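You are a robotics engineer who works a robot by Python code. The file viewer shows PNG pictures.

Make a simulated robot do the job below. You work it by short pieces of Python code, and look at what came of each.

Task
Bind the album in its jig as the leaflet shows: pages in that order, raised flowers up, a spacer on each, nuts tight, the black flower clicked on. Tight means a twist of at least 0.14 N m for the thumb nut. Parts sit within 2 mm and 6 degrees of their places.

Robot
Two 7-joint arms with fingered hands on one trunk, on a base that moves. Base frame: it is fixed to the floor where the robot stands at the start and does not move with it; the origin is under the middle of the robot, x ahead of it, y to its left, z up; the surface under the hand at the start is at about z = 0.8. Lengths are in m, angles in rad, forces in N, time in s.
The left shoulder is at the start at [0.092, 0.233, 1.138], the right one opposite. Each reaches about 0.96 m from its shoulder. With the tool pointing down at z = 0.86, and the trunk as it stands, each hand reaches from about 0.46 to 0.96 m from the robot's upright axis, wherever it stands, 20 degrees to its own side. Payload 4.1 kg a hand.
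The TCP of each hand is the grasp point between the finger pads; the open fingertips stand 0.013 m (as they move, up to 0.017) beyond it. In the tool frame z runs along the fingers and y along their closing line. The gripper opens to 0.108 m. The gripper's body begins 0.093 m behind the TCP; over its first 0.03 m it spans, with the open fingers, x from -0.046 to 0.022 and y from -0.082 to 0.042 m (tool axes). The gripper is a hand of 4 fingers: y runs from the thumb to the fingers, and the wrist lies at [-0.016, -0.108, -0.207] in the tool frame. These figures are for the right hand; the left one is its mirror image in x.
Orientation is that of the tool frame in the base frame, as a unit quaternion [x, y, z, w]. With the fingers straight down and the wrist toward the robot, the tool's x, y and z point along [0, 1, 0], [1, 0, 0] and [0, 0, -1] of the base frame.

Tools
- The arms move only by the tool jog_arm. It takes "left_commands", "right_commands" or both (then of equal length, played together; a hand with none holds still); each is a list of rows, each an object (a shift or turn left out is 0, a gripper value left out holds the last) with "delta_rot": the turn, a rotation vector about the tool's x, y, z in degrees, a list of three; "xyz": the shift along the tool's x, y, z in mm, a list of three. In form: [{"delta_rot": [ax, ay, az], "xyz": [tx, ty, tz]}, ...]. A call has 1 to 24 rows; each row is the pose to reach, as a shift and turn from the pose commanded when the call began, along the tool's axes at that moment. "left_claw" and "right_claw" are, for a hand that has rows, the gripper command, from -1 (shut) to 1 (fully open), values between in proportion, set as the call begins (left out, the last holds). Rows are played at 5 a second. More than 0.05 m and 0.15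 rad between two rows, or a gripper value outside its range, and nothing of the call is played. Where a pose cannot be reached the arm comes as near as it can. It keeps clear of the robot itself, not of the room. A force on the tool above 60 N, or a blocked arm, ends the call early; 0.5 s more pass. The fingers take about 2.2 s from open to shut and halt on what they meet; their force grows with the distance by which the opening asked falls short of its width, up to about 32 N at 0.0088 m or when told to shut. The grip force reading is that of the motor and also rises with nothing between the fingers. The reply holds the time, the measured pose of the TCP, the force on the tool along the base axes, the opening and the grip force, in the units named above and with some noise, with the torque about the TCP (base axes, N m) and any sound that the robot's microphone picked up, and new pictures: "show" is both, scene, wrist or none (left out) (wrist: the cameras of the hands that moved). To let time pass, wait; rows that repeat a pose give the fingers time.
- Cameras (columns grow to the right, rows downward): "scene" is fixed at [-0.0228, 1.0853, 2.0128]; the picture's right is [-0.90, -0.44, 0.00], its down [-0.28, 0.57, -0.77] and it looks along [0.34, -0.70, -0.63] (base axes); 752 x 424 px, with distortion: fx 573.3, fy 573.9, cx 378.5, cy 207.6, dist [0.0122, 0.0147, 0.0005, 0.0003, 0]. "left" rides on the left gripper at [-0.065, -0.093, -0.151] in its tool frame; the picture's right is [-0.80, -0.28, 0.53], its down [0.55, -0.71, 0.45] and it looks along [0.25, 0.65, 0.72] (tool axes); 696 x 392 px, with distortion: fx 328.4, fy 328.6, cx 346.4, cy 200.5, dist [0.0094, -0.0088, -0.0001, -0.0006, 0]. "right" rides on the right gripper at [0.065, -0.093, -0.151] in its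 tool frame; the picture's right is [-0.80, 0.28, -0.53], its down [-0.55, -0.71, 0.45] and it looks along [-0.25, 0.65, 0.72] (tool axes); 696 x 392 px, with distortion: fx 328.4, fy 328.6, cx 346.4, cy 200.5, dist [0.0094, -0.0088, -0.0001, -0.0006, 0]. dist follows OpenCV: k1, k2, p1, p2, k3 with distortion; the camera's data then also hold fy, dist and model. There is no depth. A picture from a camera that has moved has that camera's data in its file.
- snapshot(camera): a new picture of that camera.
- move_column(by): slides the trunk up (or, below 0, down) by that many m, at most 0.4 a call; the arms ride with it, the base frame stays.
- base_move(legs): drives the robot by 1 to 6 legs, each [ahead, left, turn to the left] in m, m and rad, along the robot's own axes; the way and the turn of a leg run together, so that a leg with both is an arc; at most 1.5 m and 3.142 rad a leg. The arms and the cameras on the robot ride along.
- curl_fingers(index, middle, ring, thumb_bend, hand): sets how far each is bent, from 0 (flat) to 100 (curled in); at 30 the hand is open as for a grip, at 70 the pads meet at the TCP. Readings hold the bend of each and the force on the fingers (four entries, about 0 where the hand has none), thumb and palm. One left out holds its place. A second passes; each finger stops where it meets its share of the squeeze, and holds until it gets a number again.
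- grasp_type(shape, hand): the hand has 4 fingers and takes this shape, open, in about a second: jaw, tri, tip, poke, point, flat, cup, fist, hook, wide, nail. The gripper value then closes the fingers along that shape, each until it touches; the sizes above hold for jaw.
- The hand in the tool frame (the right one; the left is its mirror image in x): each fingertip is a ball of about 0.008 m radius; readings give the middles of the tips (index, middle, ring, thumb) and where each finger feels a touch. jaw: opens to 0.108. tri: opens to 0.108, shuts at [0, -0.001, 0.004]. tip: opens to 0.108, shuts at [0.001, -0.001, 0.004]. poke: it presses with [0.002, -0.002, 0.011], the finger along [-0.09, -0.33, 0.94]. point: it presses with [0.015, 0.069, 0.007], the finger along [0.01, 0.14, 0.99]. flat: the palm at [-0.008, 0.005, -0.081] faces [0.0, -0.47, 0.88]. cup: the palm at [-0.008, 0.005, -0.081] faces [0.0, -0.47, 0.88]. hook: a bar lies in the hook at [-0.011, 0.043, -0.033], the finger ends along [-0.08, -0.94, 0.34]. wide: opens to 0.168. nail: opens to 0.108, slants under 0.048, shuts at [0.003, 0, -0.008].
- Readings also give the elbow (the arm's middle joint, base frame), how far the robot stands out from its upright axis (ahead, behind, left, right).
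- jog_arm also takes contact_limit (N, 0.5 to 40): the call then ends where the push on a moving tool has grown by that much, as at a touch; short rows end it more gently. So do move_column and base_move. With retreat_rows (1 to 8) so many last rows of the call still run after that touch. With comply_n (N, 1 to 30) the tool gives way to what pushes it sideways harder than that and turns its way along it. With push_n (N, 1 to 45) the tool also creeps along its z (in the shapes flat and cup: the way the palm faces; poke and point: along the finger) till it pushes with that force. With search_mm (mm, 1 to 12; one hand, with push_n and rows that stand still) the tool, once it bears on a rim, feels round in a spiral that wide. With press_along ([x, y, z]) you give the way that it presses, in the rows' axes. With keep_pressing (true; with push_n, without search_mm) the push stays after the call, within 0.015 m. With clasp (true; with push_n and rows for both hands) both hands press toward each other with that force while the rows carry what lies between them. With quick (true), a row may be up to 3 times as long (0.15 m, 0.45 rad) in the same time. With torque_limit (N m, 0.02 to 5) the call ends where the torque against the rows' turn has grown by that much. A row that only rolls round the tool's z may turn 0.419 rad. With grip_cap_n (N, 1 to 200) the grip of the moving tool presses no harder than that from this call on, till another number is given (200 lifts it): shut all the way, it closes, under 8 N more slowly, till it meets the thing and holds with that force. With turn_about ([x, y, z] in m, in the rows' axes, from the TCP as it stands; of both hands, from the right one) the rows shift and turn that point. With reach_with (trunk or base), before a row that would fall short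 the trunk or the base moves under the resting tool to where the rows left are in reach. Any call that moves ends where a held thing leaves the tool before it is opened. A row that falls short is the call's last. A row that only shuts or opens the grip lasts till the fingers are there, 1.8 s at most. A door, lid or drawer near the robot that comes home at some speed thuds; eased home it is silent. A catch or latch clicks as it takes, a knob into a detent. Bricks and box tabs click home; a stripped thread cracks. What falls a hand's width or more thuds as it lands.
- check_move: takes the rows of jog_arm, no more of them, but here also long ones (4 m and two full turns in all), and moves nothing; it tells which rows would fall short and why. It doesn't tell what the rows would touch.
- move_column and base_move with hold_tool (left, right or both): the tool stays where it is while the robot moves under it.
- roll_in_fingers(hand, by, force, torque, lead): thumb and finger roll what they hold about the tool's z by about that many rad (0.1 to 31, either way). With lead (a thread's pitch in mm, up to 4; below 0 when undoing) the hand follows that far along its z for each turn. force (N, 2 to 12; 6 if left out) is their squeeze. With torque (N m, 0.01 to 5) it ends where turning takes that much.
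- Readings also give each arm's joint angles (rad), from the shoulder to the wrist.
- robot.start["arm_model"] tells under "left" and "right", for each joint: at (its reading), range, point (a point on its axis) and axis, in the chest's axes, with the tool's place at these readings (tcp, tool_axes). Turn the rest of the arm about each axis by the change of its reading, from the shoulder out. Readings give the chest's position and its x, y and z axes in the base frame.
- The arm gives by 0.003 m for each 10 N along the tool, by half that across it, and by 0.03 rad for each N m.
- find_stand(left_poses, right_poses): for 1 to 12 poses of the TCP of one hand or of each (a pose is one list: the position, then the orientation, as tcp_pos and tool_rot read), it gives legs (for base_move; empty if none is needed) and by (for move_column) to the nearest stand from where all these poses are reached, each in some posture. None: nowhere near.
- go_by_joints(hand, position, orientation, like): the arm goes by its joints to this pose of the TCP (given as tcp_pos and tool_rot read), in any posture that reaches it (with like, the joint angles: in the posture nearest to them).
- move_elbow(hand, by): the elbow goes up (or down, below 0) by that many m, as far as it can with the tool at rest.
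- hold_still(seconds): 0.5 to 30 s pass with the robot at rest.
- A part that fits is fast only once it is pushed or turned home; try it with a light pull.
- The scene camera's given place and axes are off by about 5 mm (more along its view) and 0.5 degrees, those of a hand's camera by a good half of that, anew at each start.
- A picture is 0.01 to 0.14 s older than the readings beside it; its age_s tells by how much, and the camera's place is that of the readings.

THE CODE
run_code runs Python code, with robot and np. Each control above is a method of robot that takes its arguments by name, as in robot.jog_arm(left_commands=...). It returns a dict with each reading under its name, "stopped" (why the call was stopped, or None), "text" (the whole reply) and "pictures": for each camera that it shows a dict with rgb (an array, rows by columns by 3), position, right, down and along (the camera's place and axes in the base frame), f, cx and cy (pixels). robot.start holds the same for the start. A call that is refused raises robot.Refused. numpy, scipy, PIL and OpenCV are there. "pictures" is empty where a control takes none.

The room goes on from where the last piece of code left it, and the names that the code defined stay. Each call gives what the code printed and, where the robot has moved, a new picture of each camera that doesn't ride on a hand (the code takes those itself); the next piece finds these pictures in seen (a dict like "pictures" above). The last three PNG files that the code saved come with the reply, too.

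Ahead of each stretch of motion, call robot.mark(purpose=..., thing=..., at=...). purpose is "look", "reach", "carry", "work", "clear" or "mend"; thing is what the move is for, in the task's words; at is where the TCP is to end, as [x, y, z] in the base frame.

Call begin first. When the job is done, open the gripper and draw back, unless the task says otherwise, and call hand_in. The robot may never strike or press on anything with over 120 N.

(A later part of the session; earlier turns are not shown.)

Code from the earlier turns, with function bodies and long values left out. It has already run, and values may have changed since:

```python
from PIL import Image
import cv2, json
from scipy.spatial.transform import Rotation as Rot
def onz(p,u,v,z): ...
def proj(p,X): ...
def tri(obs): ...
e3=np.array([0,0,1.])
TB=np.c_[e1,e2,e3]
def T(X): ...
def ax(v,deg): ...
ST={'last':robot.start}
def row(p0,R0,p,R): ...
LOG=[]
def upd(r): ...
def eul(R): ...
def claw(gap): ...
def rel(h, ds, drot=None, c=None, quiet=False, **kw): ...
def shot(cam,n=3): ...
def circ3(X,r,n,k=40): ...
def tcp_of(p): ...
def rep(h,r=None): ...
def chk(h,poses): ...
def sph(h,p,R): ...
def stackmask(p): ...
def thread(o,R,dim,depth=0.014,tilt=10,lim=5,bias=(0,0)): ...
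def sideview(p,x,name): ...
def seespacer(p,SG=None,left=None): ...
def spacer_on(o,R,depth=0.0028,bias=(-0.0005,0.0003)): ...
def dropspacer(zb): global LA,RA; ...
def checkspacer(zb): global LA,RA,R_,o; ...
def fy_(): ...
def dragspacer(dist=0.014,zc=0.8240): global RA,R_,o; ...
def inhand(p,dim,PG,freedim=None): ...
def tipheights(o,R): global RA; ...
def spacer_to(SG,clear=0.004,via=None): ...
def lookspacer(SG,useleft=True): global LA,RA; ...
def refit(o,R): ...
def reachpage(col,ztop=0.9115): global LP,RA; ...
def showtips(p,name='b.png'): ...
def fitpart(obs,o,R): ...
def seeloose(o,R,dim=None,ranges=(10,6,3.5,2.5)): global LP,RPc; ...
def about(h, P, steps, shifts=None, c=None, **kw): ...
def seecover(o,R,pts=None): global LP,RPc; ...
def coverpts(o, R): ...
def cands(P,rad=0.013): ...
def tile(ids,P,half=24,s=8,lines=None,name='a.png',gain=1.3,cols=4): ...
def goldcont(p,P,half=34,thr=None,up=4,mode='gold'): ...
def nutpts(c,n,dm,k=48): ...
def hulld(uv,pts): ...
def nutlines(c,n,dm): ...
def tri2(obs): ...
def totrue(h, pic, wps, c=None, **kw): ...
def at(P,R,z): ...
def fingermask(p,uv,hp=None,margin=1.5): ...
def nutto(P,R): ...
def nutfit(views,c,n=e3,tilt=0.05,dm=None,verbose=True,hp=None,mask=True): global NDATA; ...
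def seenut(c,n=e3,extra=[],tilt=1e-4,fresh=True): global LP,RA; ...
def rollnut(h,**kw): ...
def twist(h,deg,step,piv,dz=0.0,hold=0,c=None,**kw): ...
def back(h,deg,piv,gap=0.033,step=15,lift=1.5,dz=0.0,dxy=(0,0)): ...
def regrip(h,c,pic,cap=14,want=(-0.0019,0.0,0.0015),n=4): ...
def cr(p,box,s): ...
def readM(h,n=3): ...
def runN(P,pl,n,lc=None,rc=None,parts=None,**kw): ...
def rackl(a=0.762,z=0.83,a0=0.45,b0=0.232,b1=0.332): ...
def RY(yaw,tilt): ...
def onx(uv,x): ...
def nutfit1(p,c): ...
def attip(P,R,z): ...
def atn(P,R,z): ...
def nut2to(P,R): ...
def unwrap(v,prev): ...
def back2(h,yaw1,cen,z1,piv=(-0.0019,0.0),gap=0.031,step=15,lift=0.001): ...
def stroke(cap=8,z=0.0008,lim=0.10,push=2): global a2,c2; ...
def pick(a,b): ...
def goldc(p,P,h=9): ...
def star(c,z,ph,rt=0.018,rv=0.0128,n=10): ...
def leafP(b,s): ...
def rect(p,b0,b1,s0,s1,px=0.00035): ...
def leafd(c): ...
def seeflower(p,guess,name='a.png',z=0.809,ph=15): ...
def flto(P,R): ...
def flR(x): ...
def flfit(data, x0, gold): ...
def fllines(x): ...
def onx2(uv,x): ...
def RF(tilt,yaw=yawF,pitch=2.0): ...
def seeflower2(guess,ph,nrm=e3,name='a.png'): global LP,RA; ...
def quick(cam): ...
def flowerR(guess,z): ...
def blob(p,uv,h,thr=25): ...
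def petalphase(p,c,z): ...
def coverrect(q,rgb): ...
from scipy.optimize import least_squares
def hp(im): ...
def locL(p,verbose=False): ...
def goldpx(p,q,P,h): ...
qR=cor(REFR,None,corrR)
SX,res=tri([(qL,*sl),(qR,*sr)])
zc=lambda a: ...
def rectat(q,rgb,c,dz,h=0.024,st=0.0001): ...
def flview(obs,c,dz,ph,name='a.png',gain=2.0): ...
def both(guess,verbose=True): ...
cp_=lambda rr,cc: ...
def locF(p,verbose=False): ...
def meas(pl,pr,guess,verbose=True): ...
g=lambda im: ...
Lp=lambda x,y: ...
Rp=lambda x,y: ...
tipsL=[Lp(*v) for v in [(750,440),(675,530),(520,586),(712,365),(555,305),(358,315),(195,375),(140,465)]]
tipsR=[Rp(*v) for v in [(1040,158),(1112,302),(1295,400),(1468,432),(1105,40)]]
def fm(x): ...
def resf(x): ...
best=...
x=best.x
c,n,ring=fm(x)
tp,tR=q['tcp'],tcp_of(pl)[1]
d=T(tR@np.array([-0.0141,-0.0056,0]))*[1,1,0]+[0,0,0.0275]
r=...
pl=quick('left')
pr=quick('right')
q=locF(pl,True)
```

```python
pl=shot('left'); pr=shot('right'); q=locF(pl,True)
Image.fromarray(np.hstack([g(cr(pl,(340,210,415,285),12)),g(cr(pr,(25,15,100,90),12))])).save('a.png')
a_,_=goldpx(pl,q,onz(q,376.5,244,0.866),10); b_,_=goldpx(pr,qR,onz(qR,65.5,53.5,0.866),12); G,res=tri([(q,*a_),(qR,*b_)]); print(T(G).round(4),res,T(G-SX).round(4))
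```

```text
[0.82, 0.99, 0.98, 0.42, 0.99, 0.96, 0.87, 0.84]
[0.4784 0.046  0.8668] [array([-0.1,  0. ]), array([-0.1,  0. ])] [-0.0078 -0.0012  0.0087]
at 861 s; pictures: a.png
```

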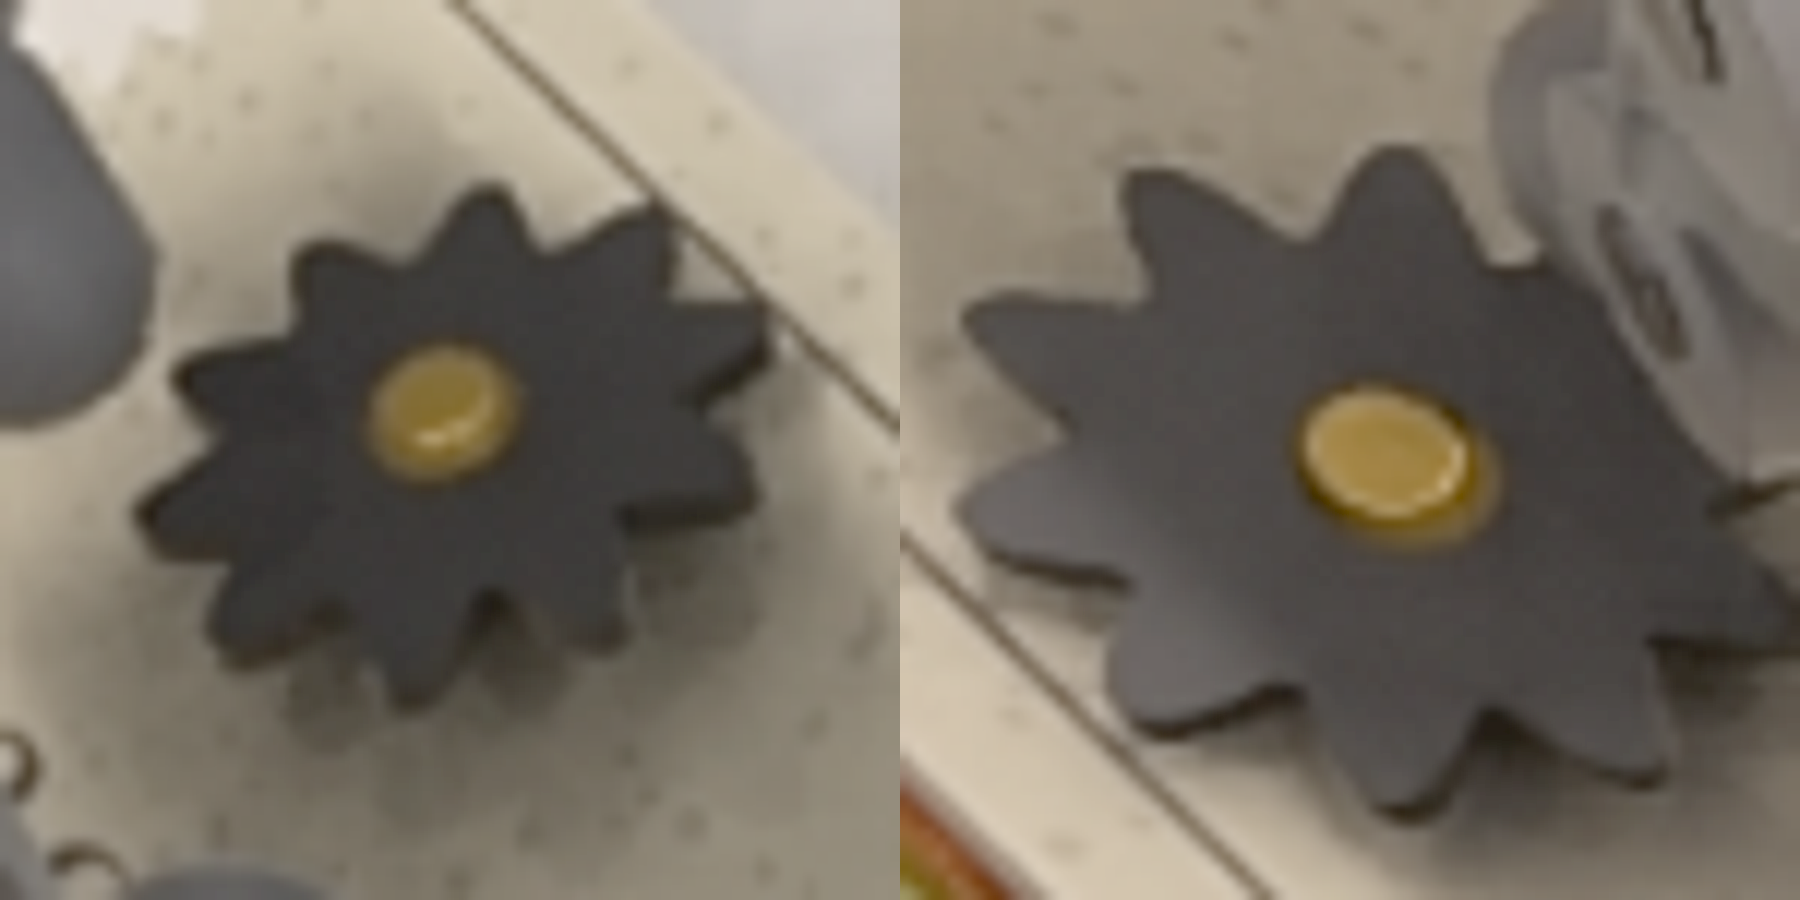

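```python
tipsL=[np.array([340+x_/12-0.5,210+y_/12-0.5]) for x_,y_ in [(490,190),(660,210),(762,312),(752,490),(610,635),(410,690),(235,645),(148,515),(180,372),(312,245)]]
tipsR=[np.array([25+(x_-900)/12-0.5,15+y_/12-0.5]) for x_,y_ in [(1395,148),(1130,178),(968,315),(958,505),(1130,705),(1400,805),(1660,765),(1795,620)]]
def fm2(x):
    R=TB@Rot.from_rotvec([x[3],x[4],0]).as_matrix(); th=x[5]+np.radians(36*np.arange(10))
    return TB@x[:3],R[:,2],x[6]*(np.cos(th)[:,None]*R[:,0]+np.sin(th)[:,None]*R[:,1])
def resf2(x):
    c,n,ring=fm2(x); a=proj(q,c+ring); b=proj(qR,c+ring)
    o=[proj(q,c+n*x[7])[0]-a_,proj(qR,c+n*x[7])[0]-b_]
    o+=[(a-t)[np.linalg.norm(a-t,axis=1).argmin()] for t in tipsL]+[(b-t)[np.linalg.norm(b-t,axis=1).argmin()] for t in tipsR]
    return np.ravel(o)
best=min((least_squares(resf2,[0.4785,0.046,0.866,0,-0.3,np.radians(ph),0.017,0.0007],x_scale=[1e-3]*3+[.05]*3+[1e-3]*2) for ph in (0,12,24)),key=lambda s:s.cost)
x=best.x; c,n,ring=fm2(x); print(best.cost,x[:3].round(4),np.degrees(x[3:6]).round(1),(x[6:]*1000).round(1),T(n).round(3),np.degrees(np.arccos(n[2])))
for hgt in (0.0075,0.008,0.0085):
    hb=c-n*hgt; dn=e3-n*n[2]; dn/=np.linalg.norm(dn); low=hb-dn*0.0075
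    st=SX.copy(); st[2]=0.8598
    print(hgt,'hole',T(hb).round(4),'hub low edge above cover',round((low[2]-zc(T(low)[0]))*1000,1),'stud top rel',T(st-hb).round(4),'along n',round((st-hb)@n*1000,1))
```

```text
6.993076252080788 [0.4786 0.0462 0.8663] [  7.  -19.2  15. ] [16.7  0.5] [-0.327 -0.119  0.937] 20.394759533589067
0.0075 hole [0.4811 0.0471 0.8592] hub low edge above cover -0.3 stud top rel [0.0052 0.0002 0.0006] along n -1.2
0.008 hole [0.4812 0.0472 0.8588] hub low edge above cover -0.8 stud top rel [0.005  0.0001 0.001 ] along n -0.7
0.0085 hole [0.4814 0.0472 0.8583] hub low edge above cover -1.3 stud top rel [0.0048 0.     0.0015] along n -0.2
at 861 s; pictures: none, as the robot has not moved
```

```python
FT=dict(c=c.copy(),n=n.copy())
def balls(qq,p,tp,tR,tips,box,s,rad=0.008,extra=()):
    im=np.ascontiguousarray(g(cr(p,box,s)))
    for t in tips:
        P=tp+tR@np.array(t); v=P-np.array(qq['position']); v/=np.linalg.norm(v); w=(proj(qq,circ3(P,rad,v))-np.array(box[:2])+0.5)*s
        cv2.polylines(im,[w.astype(np.int32)],True,(0,255,0),1)
    for L,col in extra:
        cv2.polylines(im,[((proj(qq,L)-np.array(box[:2])+0.5)*s).astype(np.int32)],True,col,1)
    return im
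tp,tR=q['tcp'],tcp_of(pl)[1]; tips=ST['last']['left_fingertips']; tips=[tips[0],tips[3]]
Image.fromarray(np.hstack([balls(q,pl,tp,tR,tips,(300,195,400,335),7),balls(qR,pr,tp,tR,tips,(40,0,140,140),7)])).save('a.png')
print([ (r['t'],r["left joints allow a turn about the tool's z of"]) for r in LOG[-8:] if "left joints allow a turn about the tool's z of" in r])
zt=-n; yt=np.cross(n,e3); yt/=np.linalg.norm(yt); yt*= -np.sign(T(yt)[1]); RG=np.stack([np.cross(yt,zt),yt,zt],1); print(eul(RG),T(yt))
RG=RG@Rot.from_rotvec([np.radians(-1.5),0,0]).as_matrix(); print(T(RG[:,1]))
```

```text
[(815.8, [5.236, -4.189]), (828.3, [6.283, -3.142]), (829.4, [6.283, -3.142]), (835.8, [6.283, -3.142]), (837.1, [6.283, -3.142]), (861.1, [6.283, -3.142])]
[ -0.   -69.97  20.39] [ 0.34252322 -0.93950936  0.        ]
[ 0.33383535 -0.94231202  0.02453602]
at 861 s; pictures: a.png
```

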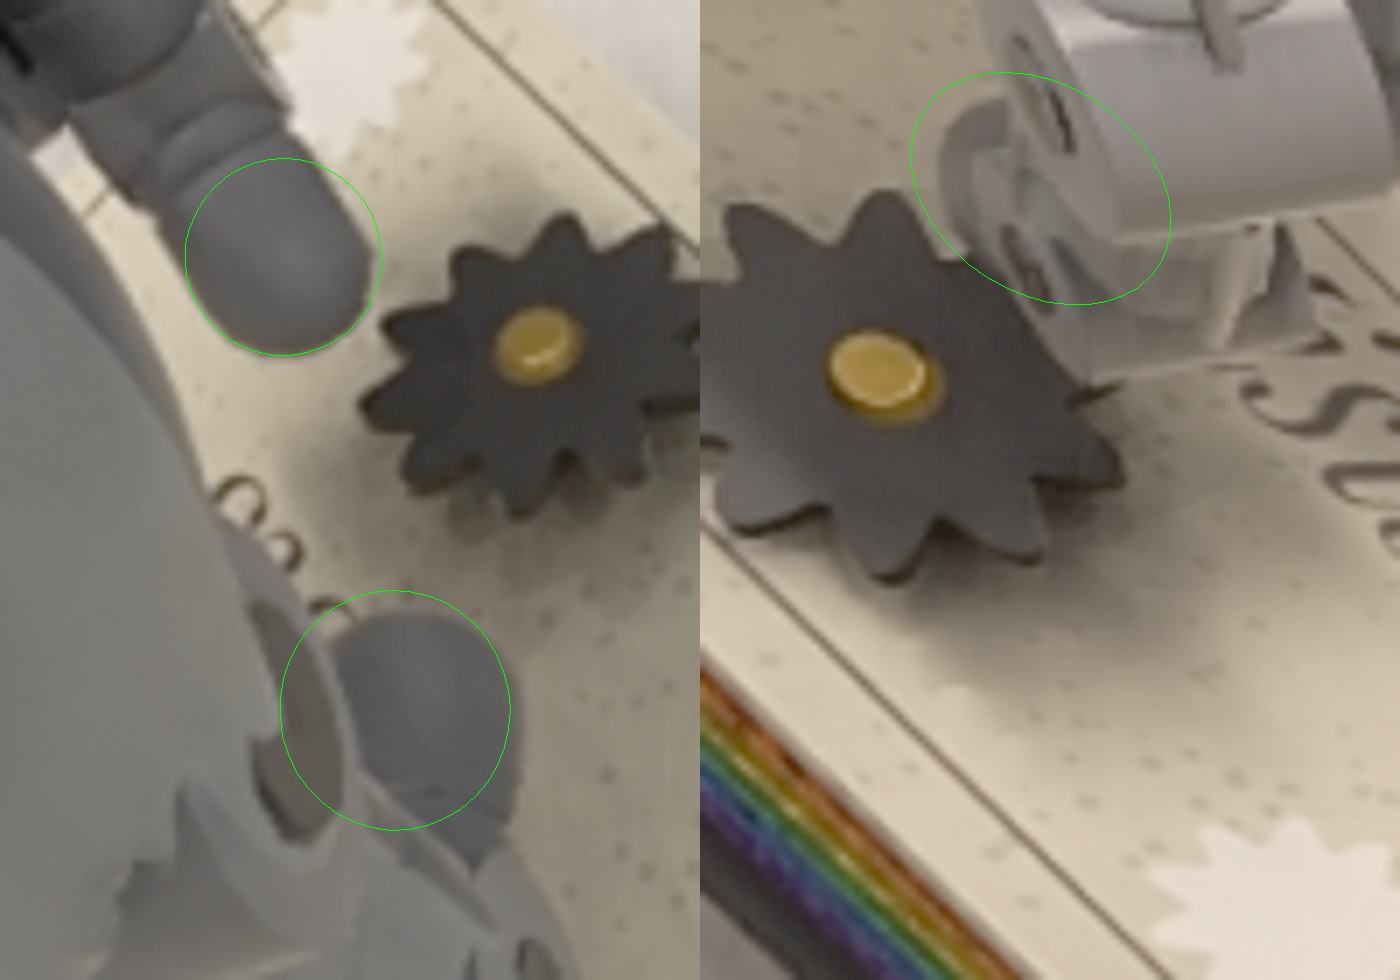

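```python
PM=FT['c']-0.0014*FT['n']; YT=yt.copy()
Rv=np.stack([np.cross(YT,-e3),YT,-e3],1)
kax=np.cross(e3,FT['n']); kax/=np.linalg.norm(kax)     # turning e3 toward n
RG=ax(kax,8)@Rv@Rot.from_rotvec([np.radians(-1.2),0,0]).as_matrix(); print(eul(RG),T(RG[:,2]),T(RG[:,1]))
PT=np.array([-0.0006,0.0003,-0.0056])
tg=PM-RG@PT; print(T(tg))
def L2(q,pl,wps,c=None,**kw):
    a={'left_commands':[row(q['tcp'],tcp_of(pl)[1],p_,R_) for p_,R_ in wps]}
    if c is not None: a['left_claw']=c
    r=upd(robot.jog_arm(**a,**kw)); rep('left'); return r
from scipy.spatial.transform import Slerp
S=Slerp([0,1],Rot.from_matrix([tR,RG])); wps=[]
for f,fz in [(0.1,0),(0.27,0.02),(0.46,0.06),(0.65,0.13),(0.82,0.23),(0.94,0.38),(1,0.56),(1,0.75),(1,0.9),(1,1)]:
    e=tg+e3*0.0025; P=tp+(e-tp)*f; P[2]=tp[2]+(e[2]-tp[2])*fz; wps.append((P,S(f).as_matrix()))
print(chk('left',wps)[:300])
```

```text
[  1.2  -69.97   8.  ] [ 0.13789902  0.02798396 -0.99005089] [ 0.33970979 -0.94030164  0.02073861]
[0.48028489 0.04701595 0.85949488]
every row is in reach
left fingertips at the last pose, as now bent (base frame): [[0.475, -0.1, 0.868], [0.478, -0.075, 0.913], [0.494, -0.069, 0.924], [0.474, -0.059, 0.87]]
at 861 s; pictures: scene
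```

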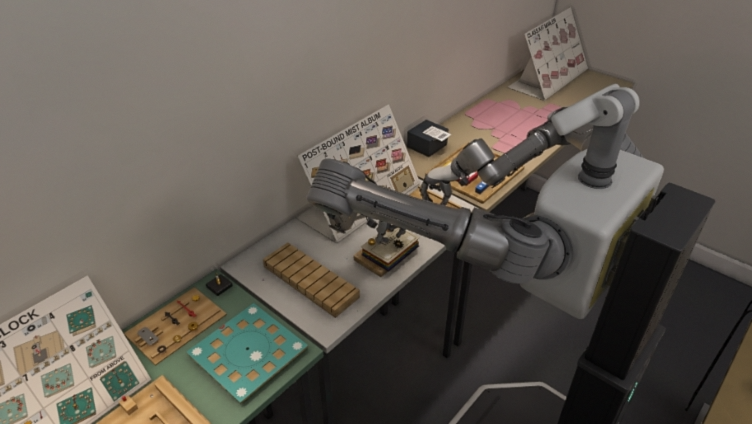

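```python
robot.mark(purpose='mend',thing='black flower',at=[float(v) for v in tg])
r=L2(q,pl,wps,c=claw(0.044),grip_cap_n=200)
pl=quick('left'); pr=quick('right'); G,q=meas(pl,pr,FT['c']+FT['n']*0.0005); tp,tR=q['tcp'],tcp_of(pl)[1]
print('PM in tool',(tR.T@(PM-tp)*1000).round(1),r['left_fingertips'])
tips=r['left_fingertips']; tips=[tips[0],tips[3]]
Image.fromarray(np.hstack([balls(q,pl,tp,tR,tips,(290,195,410,345),6),balls(qR,pr,tp,tR,tips,(20,0,160,150),6)])).save('a.png')
```

```text
left t 863.5 T [0.4831 0.0454 0.863 ] pyr [  1.25 -69.84   8.22] F [ 0.2  0.6 -0.7] M [-0.02  0.01 -0.05] gap 0.0422 ff [0.0, 0.0, 0.0, 0.1, 0.0, 0.0] stop None
gold [0.4786 0.0461 0.8665] [array([ 0., -0.]), array([ 0., -0.])] 132 167 in tool [-3.2 -1.5 -4.7] tcp [0.4827 0.046  0.8623] n 2
PM in tool [-2.9 -1.6 -3.1] [[-0.0011, 0.0293, -0.0073], [0.0086, -0.004, -0.0507], [0.027, -0.0076, -0.0595], [0.0012, -0.0309, -0.0089]]
at 863 s; pictures: scene, a.png
```

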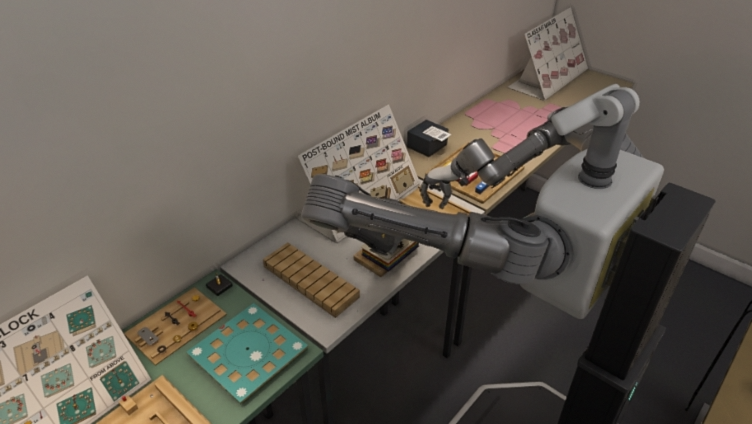

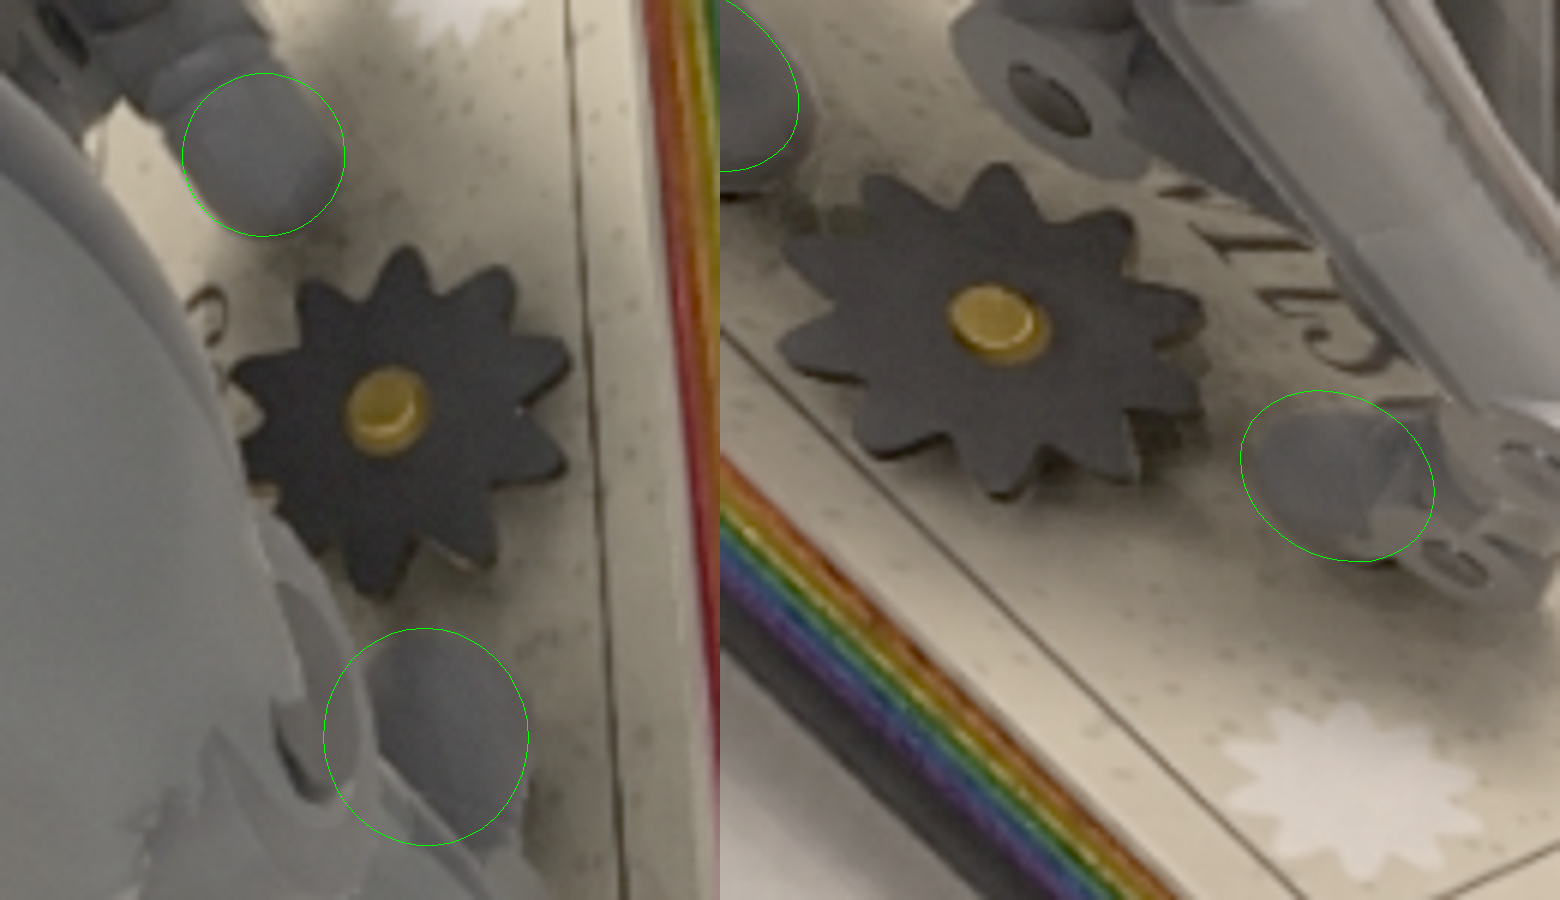

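```python
Image.fromarray(np.clip(coverrect(q,pl['rgb']),0,255).astype(np.uint8)).resize((1240,800)).save('b.png')
locF(pl,True)
d=T(tR@np.array([-0.0026,-0.0015,0.0021])); print(d)
r=rel('left',[d*0.55,d],c=claw(0.039),grip_cap_n=5)
def look(guess,name='a.png',pic=True):
    global pl,pr,G,q,tp,tR
    pl=quick('left'); pr=quick('right'); G,q=meas(pl,pr,guess); tp,tR=q['tcp'],tcp_of(pl)[1]
    tips=ST['last']['left_fingertips']; tips=[tips[0],tips[3]]; print(tips,ST['last'].get('left_touch'))
    if pic: Image.fromarray(np.hstack([balls(q,pl,tp,tR,tips,(290,195,410,345),6),balls(qR,pr,tp,tR,tips,(15,0,155,150),6)])).save(name)
look(FT['c']+FT['n']*0.0005); print('PM in tool',(tR.T@(G-0.0019*FT['n']-tp)*1000).round(1))
```

```text
[0.95, 0.6, 0.79, 0.72, 0.46, 0.97, 0.24, 0.18]
[-0.0026307   0.00058284 -0.00248188]
left t 864.3 T [0.4796 0.0475 0.8614] pyr [  1.2  -69.92   8.13] F [-0.2 -0.5 -0.2] M [-0.01 -0.04  0.  ] gap 0.0386 ff [0.0, 0.0, 0.0, 0.0, 0.1, 0.0] stop None
gold [0.4786 0.0462 0.8664] [array([-0.,  0.]), array([-0.,  0.])] 133 166 in tool [-0.   0.5 -4.9] tcp [0.4792 0.0468 0.8616] n 2
[[-0.0008, 0.0275, -0.0077], [0.0004, -0.0271, -0.009]] None
PM in tool [ 0.4  0.5 -3. ]
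at 864 s; pictures: scene, b.png, a.png
```

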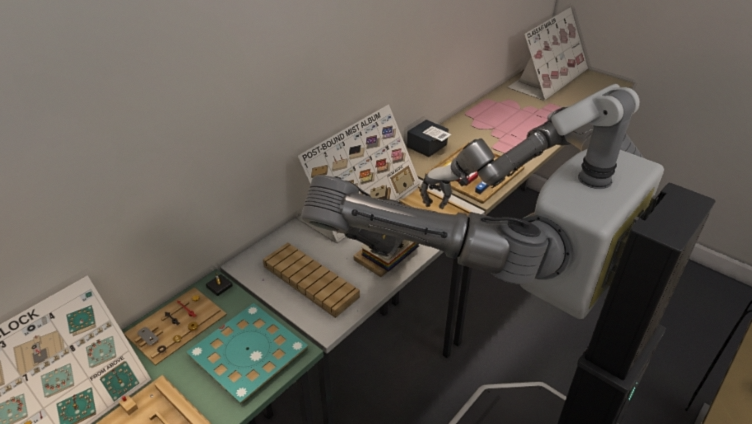

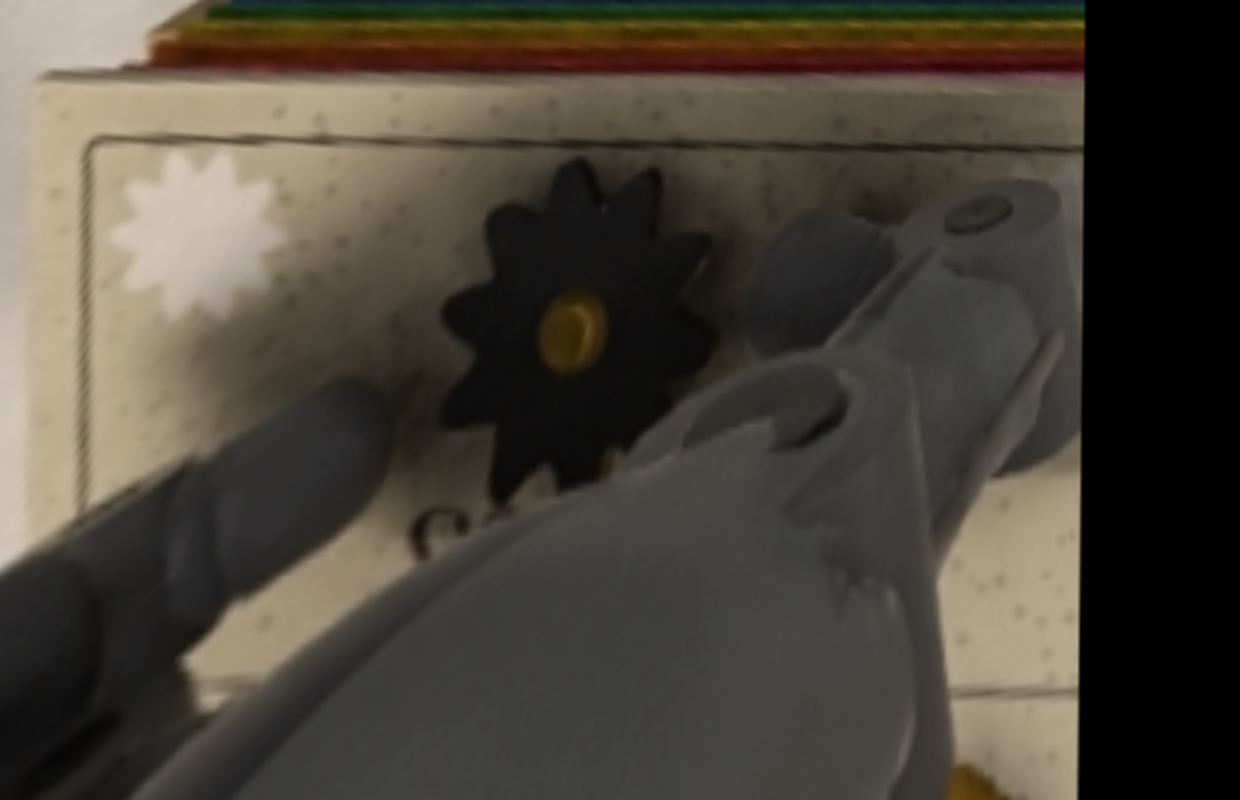

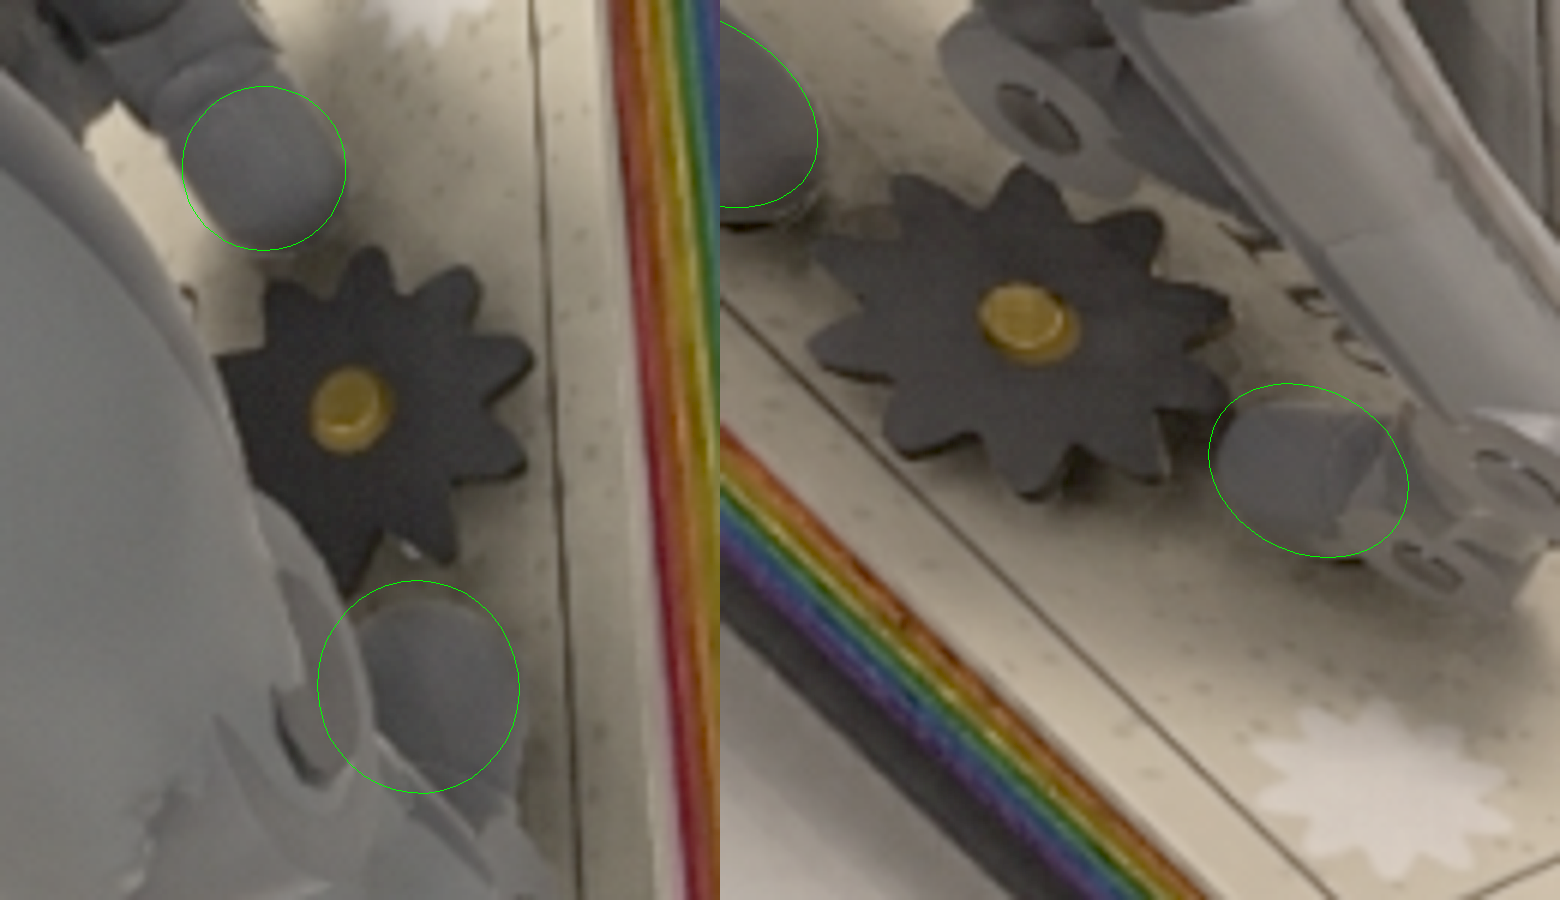

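```python
look(FT['c']+FT['n']*0.0005,pic=False); e=tR.T@(G-0.0019*FT['n']-tp); print('PM in tool',(e*1000).round(1))
d=T(tR@(e-np.array([-0.0002,0.0,-0.0053]))); print(d)
r=rel('left',[d*0.7,d])
look(FT['c']+FT['n']*0.0005); print('PM in tool',(tR.T@(G-0.0019*FT['n']-tp)*1000).round(1))
```

```text
gold [0.4786 0.0462 0.8665] [array([-0.1,  0. ]), array([-0.,  0.])] 133 165 in tool [-0.   0.5 -4.9] tcp [0.4792 0.0468 0.8616] n 2
[[-0.0008, 0.0275, -0.0077], [0.0004, -0.0271, -0.009]] None
PM in tool [ 0.4  0.5 -3. ]
[ 0.00101493 -0.00019674 -0.002164  ]
left t 865.1 T [0.481  0.0451 0.8596] pyr [  1.07 -70.03   8.23] F [0.2 0.9 1.9] M [ 0.06  0.03 -0.02] gap 0.0393 ff [0.1, 0.0, 0.0, 0.1, 0.0, 0.1] stop None
gold [0.4796 0.0456 0.8669] [array([-0.1,  0. ]), array([-0.1,  0.1])] 138 162 in tool [-1.1 -0.1 -7.7] tcp [0.4817 0.0462 0.8595] n 3
[[-0.0008, 0.0275, -0.0077], [0.0004, -0.0271, -0.009]] None
PM in tool [-0.7 -0.1 -5.8]
at 866 s; pictures: scene, a.png
```

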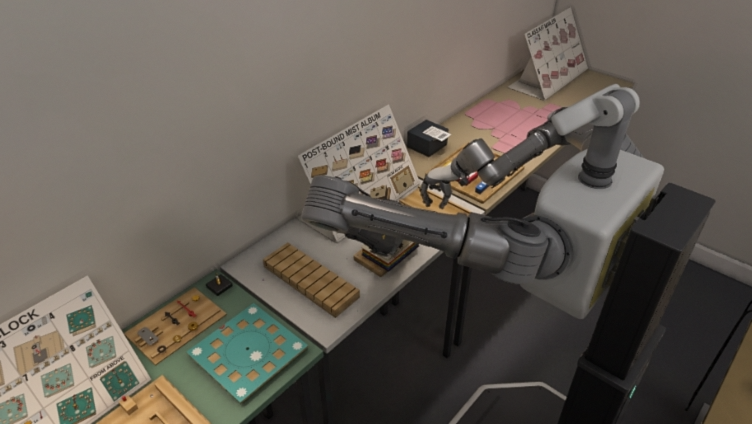

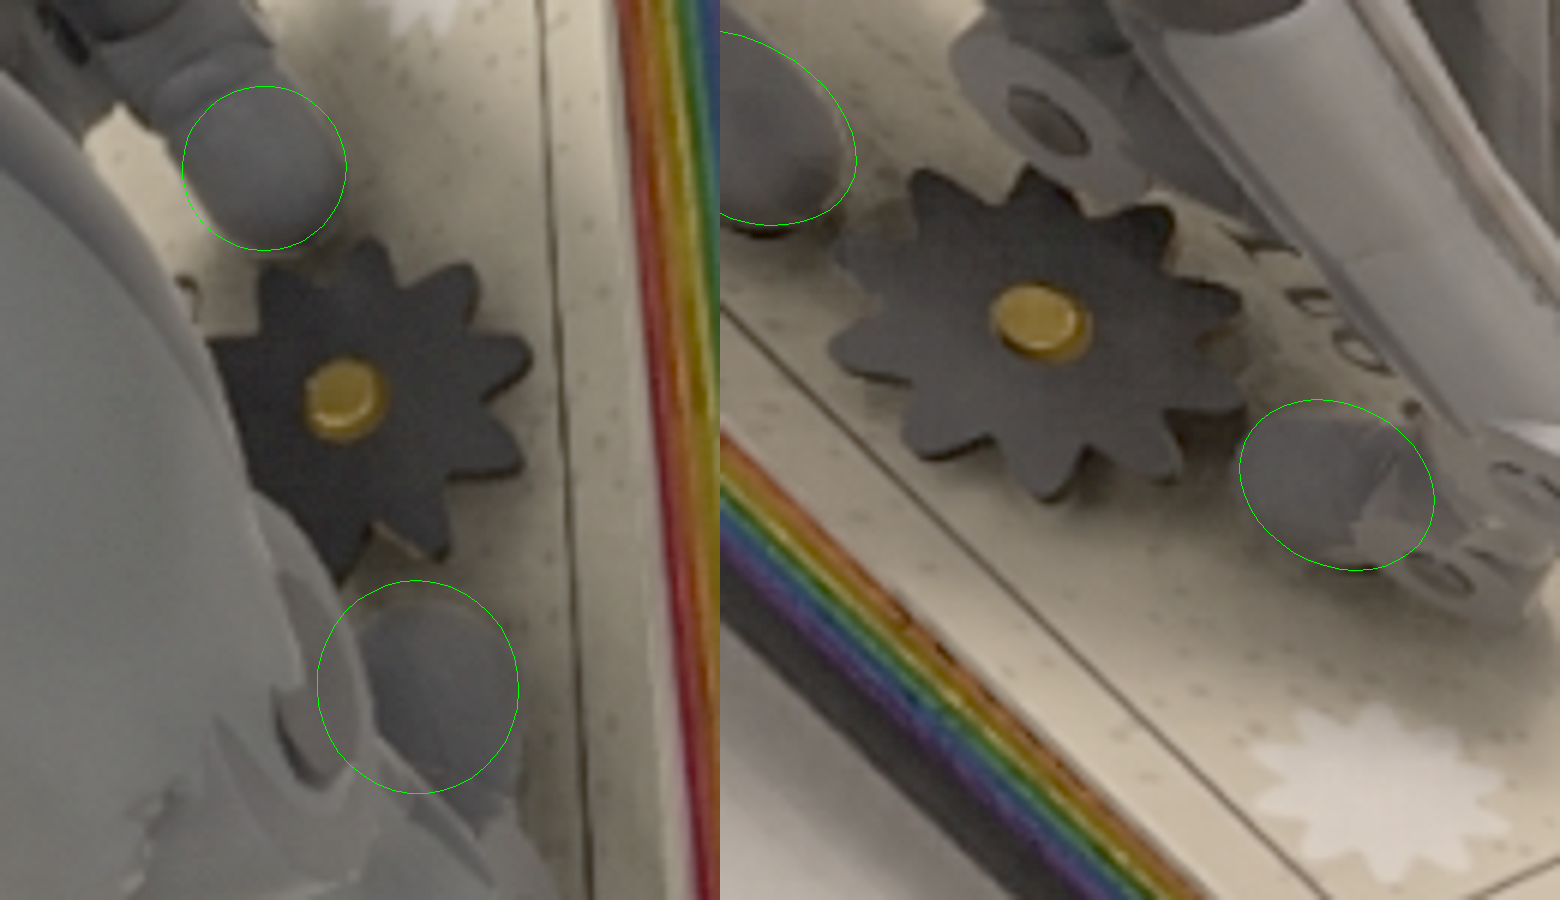

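```python
look(G)
print(T(G-SX).round(4))
```

```text
gold [0.4856 0.0476 0.8669] [array([ 0.7, -0.1]), array([ 0.4, -0.5])] 121 100 in tool [ 5.5  0.3 -6.4] tcp [0.4813 0.0462 0.8598] n 3
[[-0.0008, 0.0275, -0.0077], [0.0004, -0.0271, -0.009]] None
[-0.0006  0.0003  0.0088]
at 870 s; pictures: a.png
```

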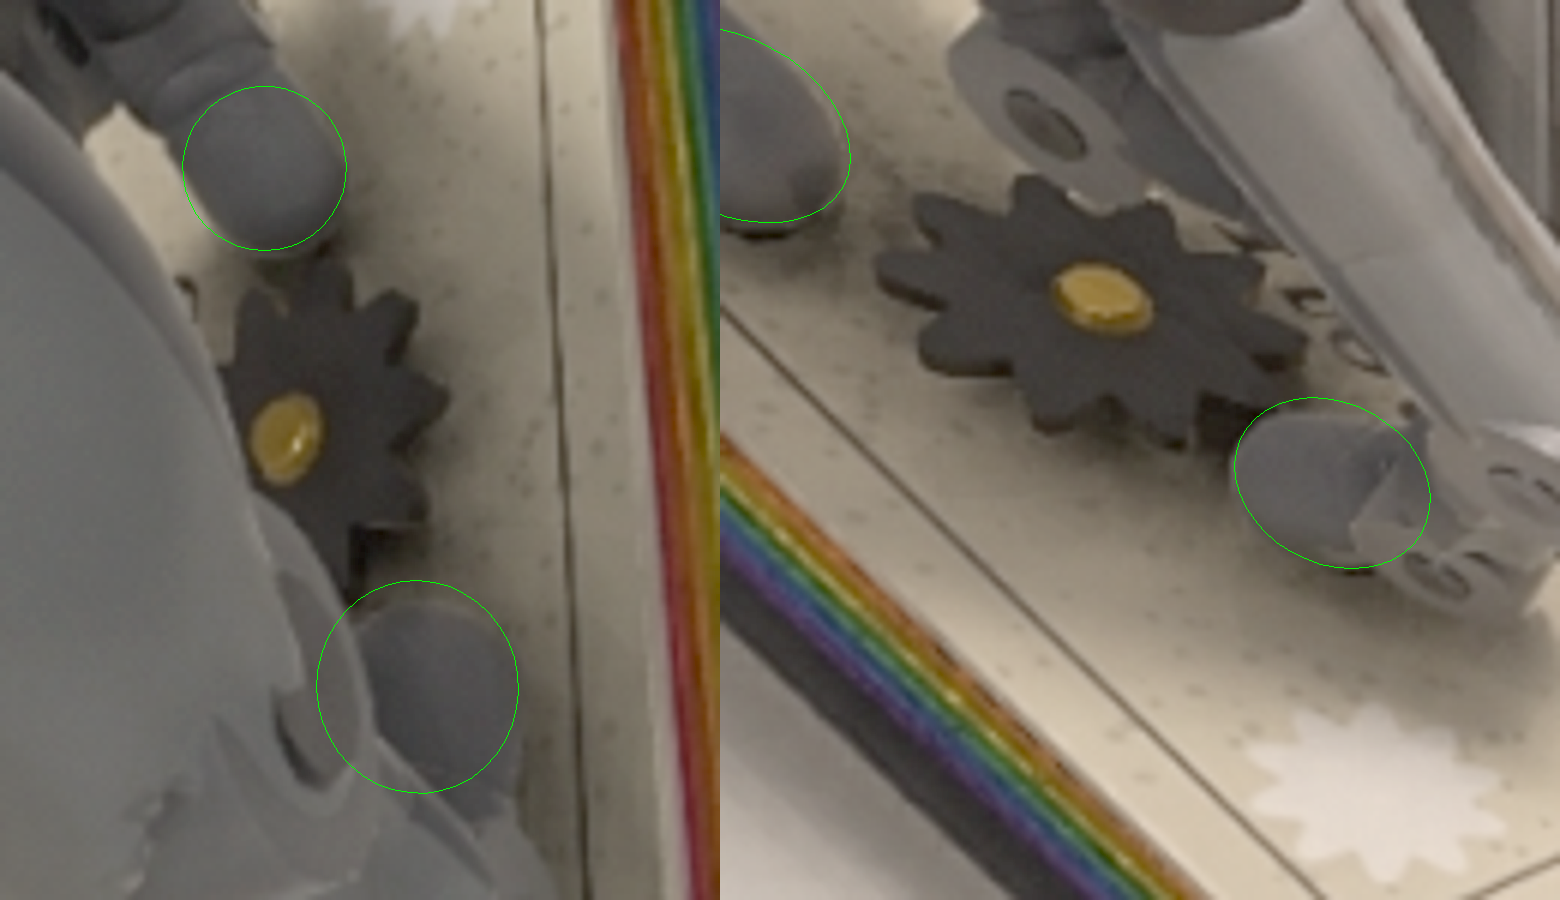

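```python
pr0=quick('right')
r=rel('left',[(0,0,0.003)])
look(SX+e3*0.009)
print(T(G-SX).round(4))
Image.fromarray(g(cr(pr0,(15,0,155,150),6))).save('b.png')
```

```text
left t 875.0 T [0.4809 0.047  0.8608] pyr [  1.17 -69.91   8.11] F [-0.5 -0.8  0.1] M [ 0.01 -0.02  0.03] gap 0.0392 ff [0.0, 0.0, 0.0, 0.1, 0.0, 0.0] stop None
gold [0.4866 0.0475 0.8662] [array([ 0.1, -0. ]), array([ 0.1, -0.1])] 117 151 in tool [ 6.9  1.  -4.4] tcp [0.4805 0.0462 0.8608] n 3
[[-0.0008, 0.0275, -0.0077], [0.0004, -0.0271, -0.009]] None
[0.0004 0.0002 0.0081]
at 875 s; pictures: scene, a.png, b.png
```

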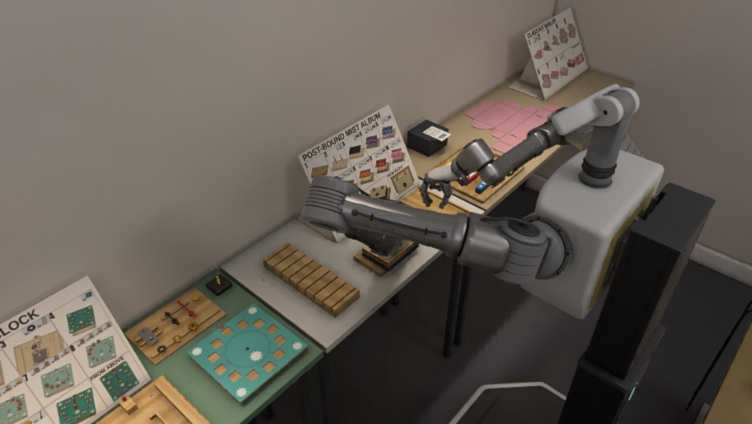

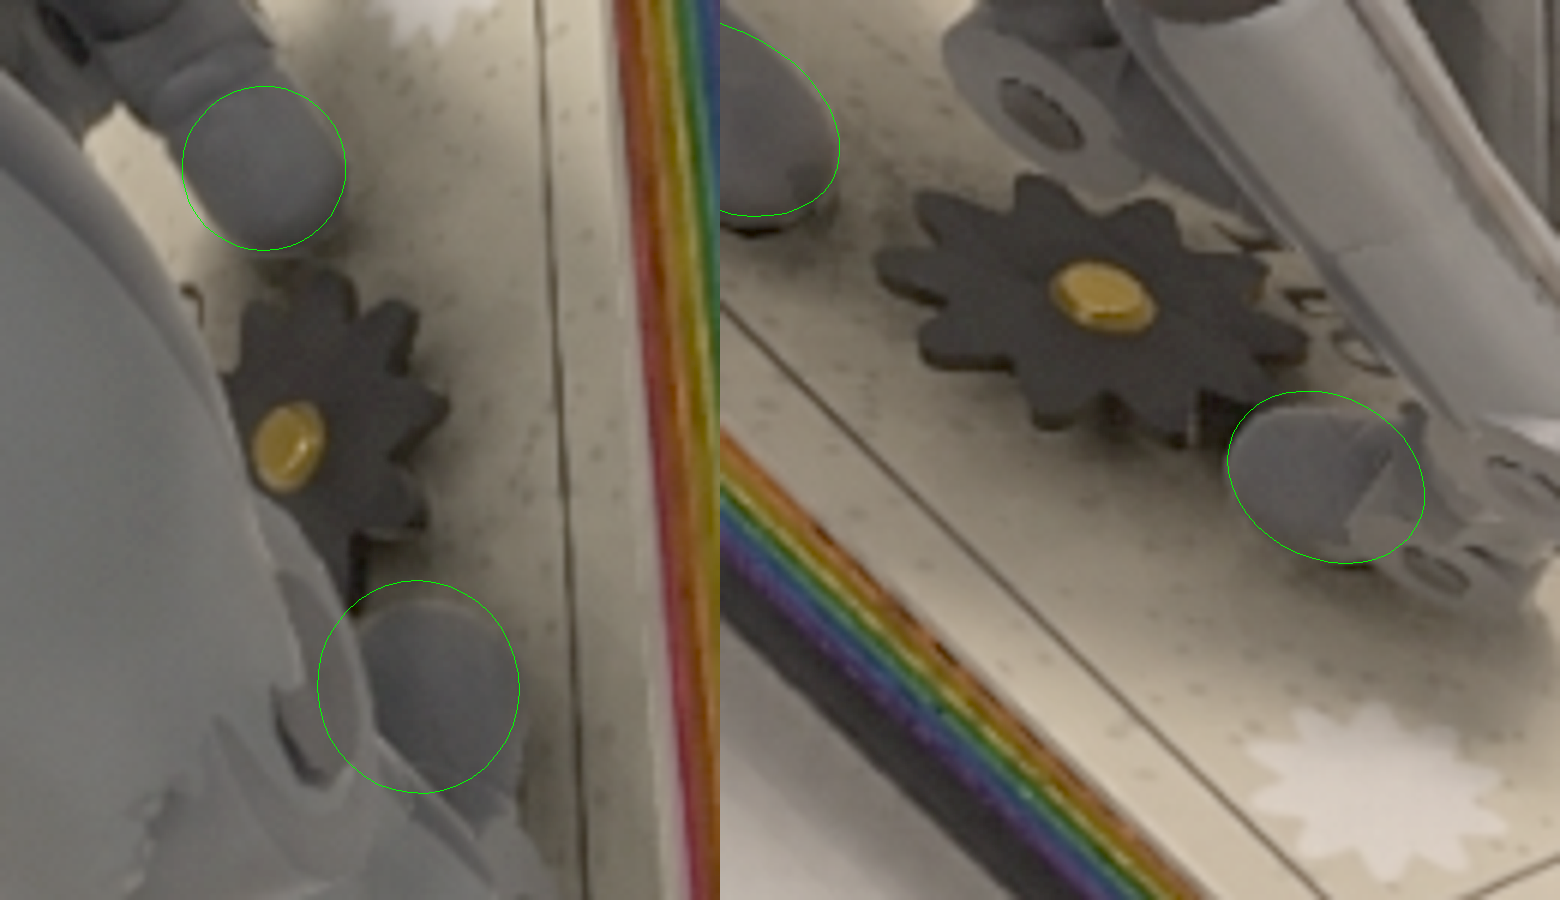

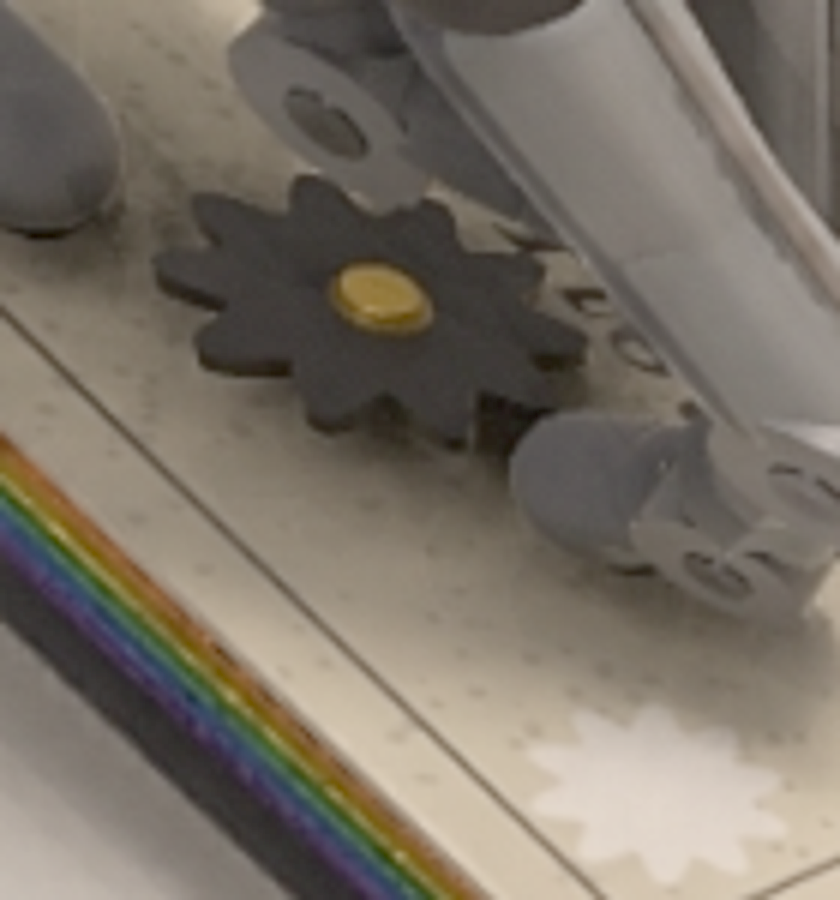

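```python
pl=shot('left'); pr=shot('right'); G,q=meas(pl,pr,G); tp,tR=q['tcp'],tcp_of(pl)[1]
cG=T(G)
Image.fromarray(np.vstack([flview([(q,pl['rgb']),(qR,pr['rgb'])],cG[:2],cG[2]-zc(cG[0])-0.0008,ph) for ph in (17.3,)])).resize((1440,720),Image.BICUBIC).save('a.png')
def phaseR(pr,cG,dz):
    th=np.radians(np.arange(0,360,1.0)); gg=pr['rgb'].astype(np.float32).mean(2); out=[]
    for rr in (0.0140,0.0152):
        a=cG[0]+rr*np.cos(th); b=cG[1]+rr*np.sin(th); w=proj(qR,np.stack([a,b,zc(a)+dz],-1)@TB.T).astype(np.float32)
        val=np.clip(cv2.remap(gg,w[None,:,0],w[None,:,1],cv2.INTER_LINEAR)[0],0,55)
        A=np.stack([np.ones(360),np.cos(10*th),np.sin(10*th),np.cos(th),np.sin(th)],1); k=np.linalg.lstsq(A,-val,rcond=None)[0]; out.append(round(np.degrees(np.arctan2(k[2],k[1]))/10%36,1))
    return out
print(phaseR(pr,cG,cG[2]-zc(cG[0])-0.0015))
Image.fromarray(cr(pr,(335,75,425,165),10)).save('b.png')
```

```text
gold [0.4866 0.0475 0.8662] [array([ 0.1, -0. ]), array([ 0.1, -0.1])] 118 152 in tool [ 6.9  1.  -4.4] tcp [0.4805 0.0462 0.8609] n 3
[np.float64(3.9), np.float64(3.0)]
at 875 s; pictures: a.png, b.png
```

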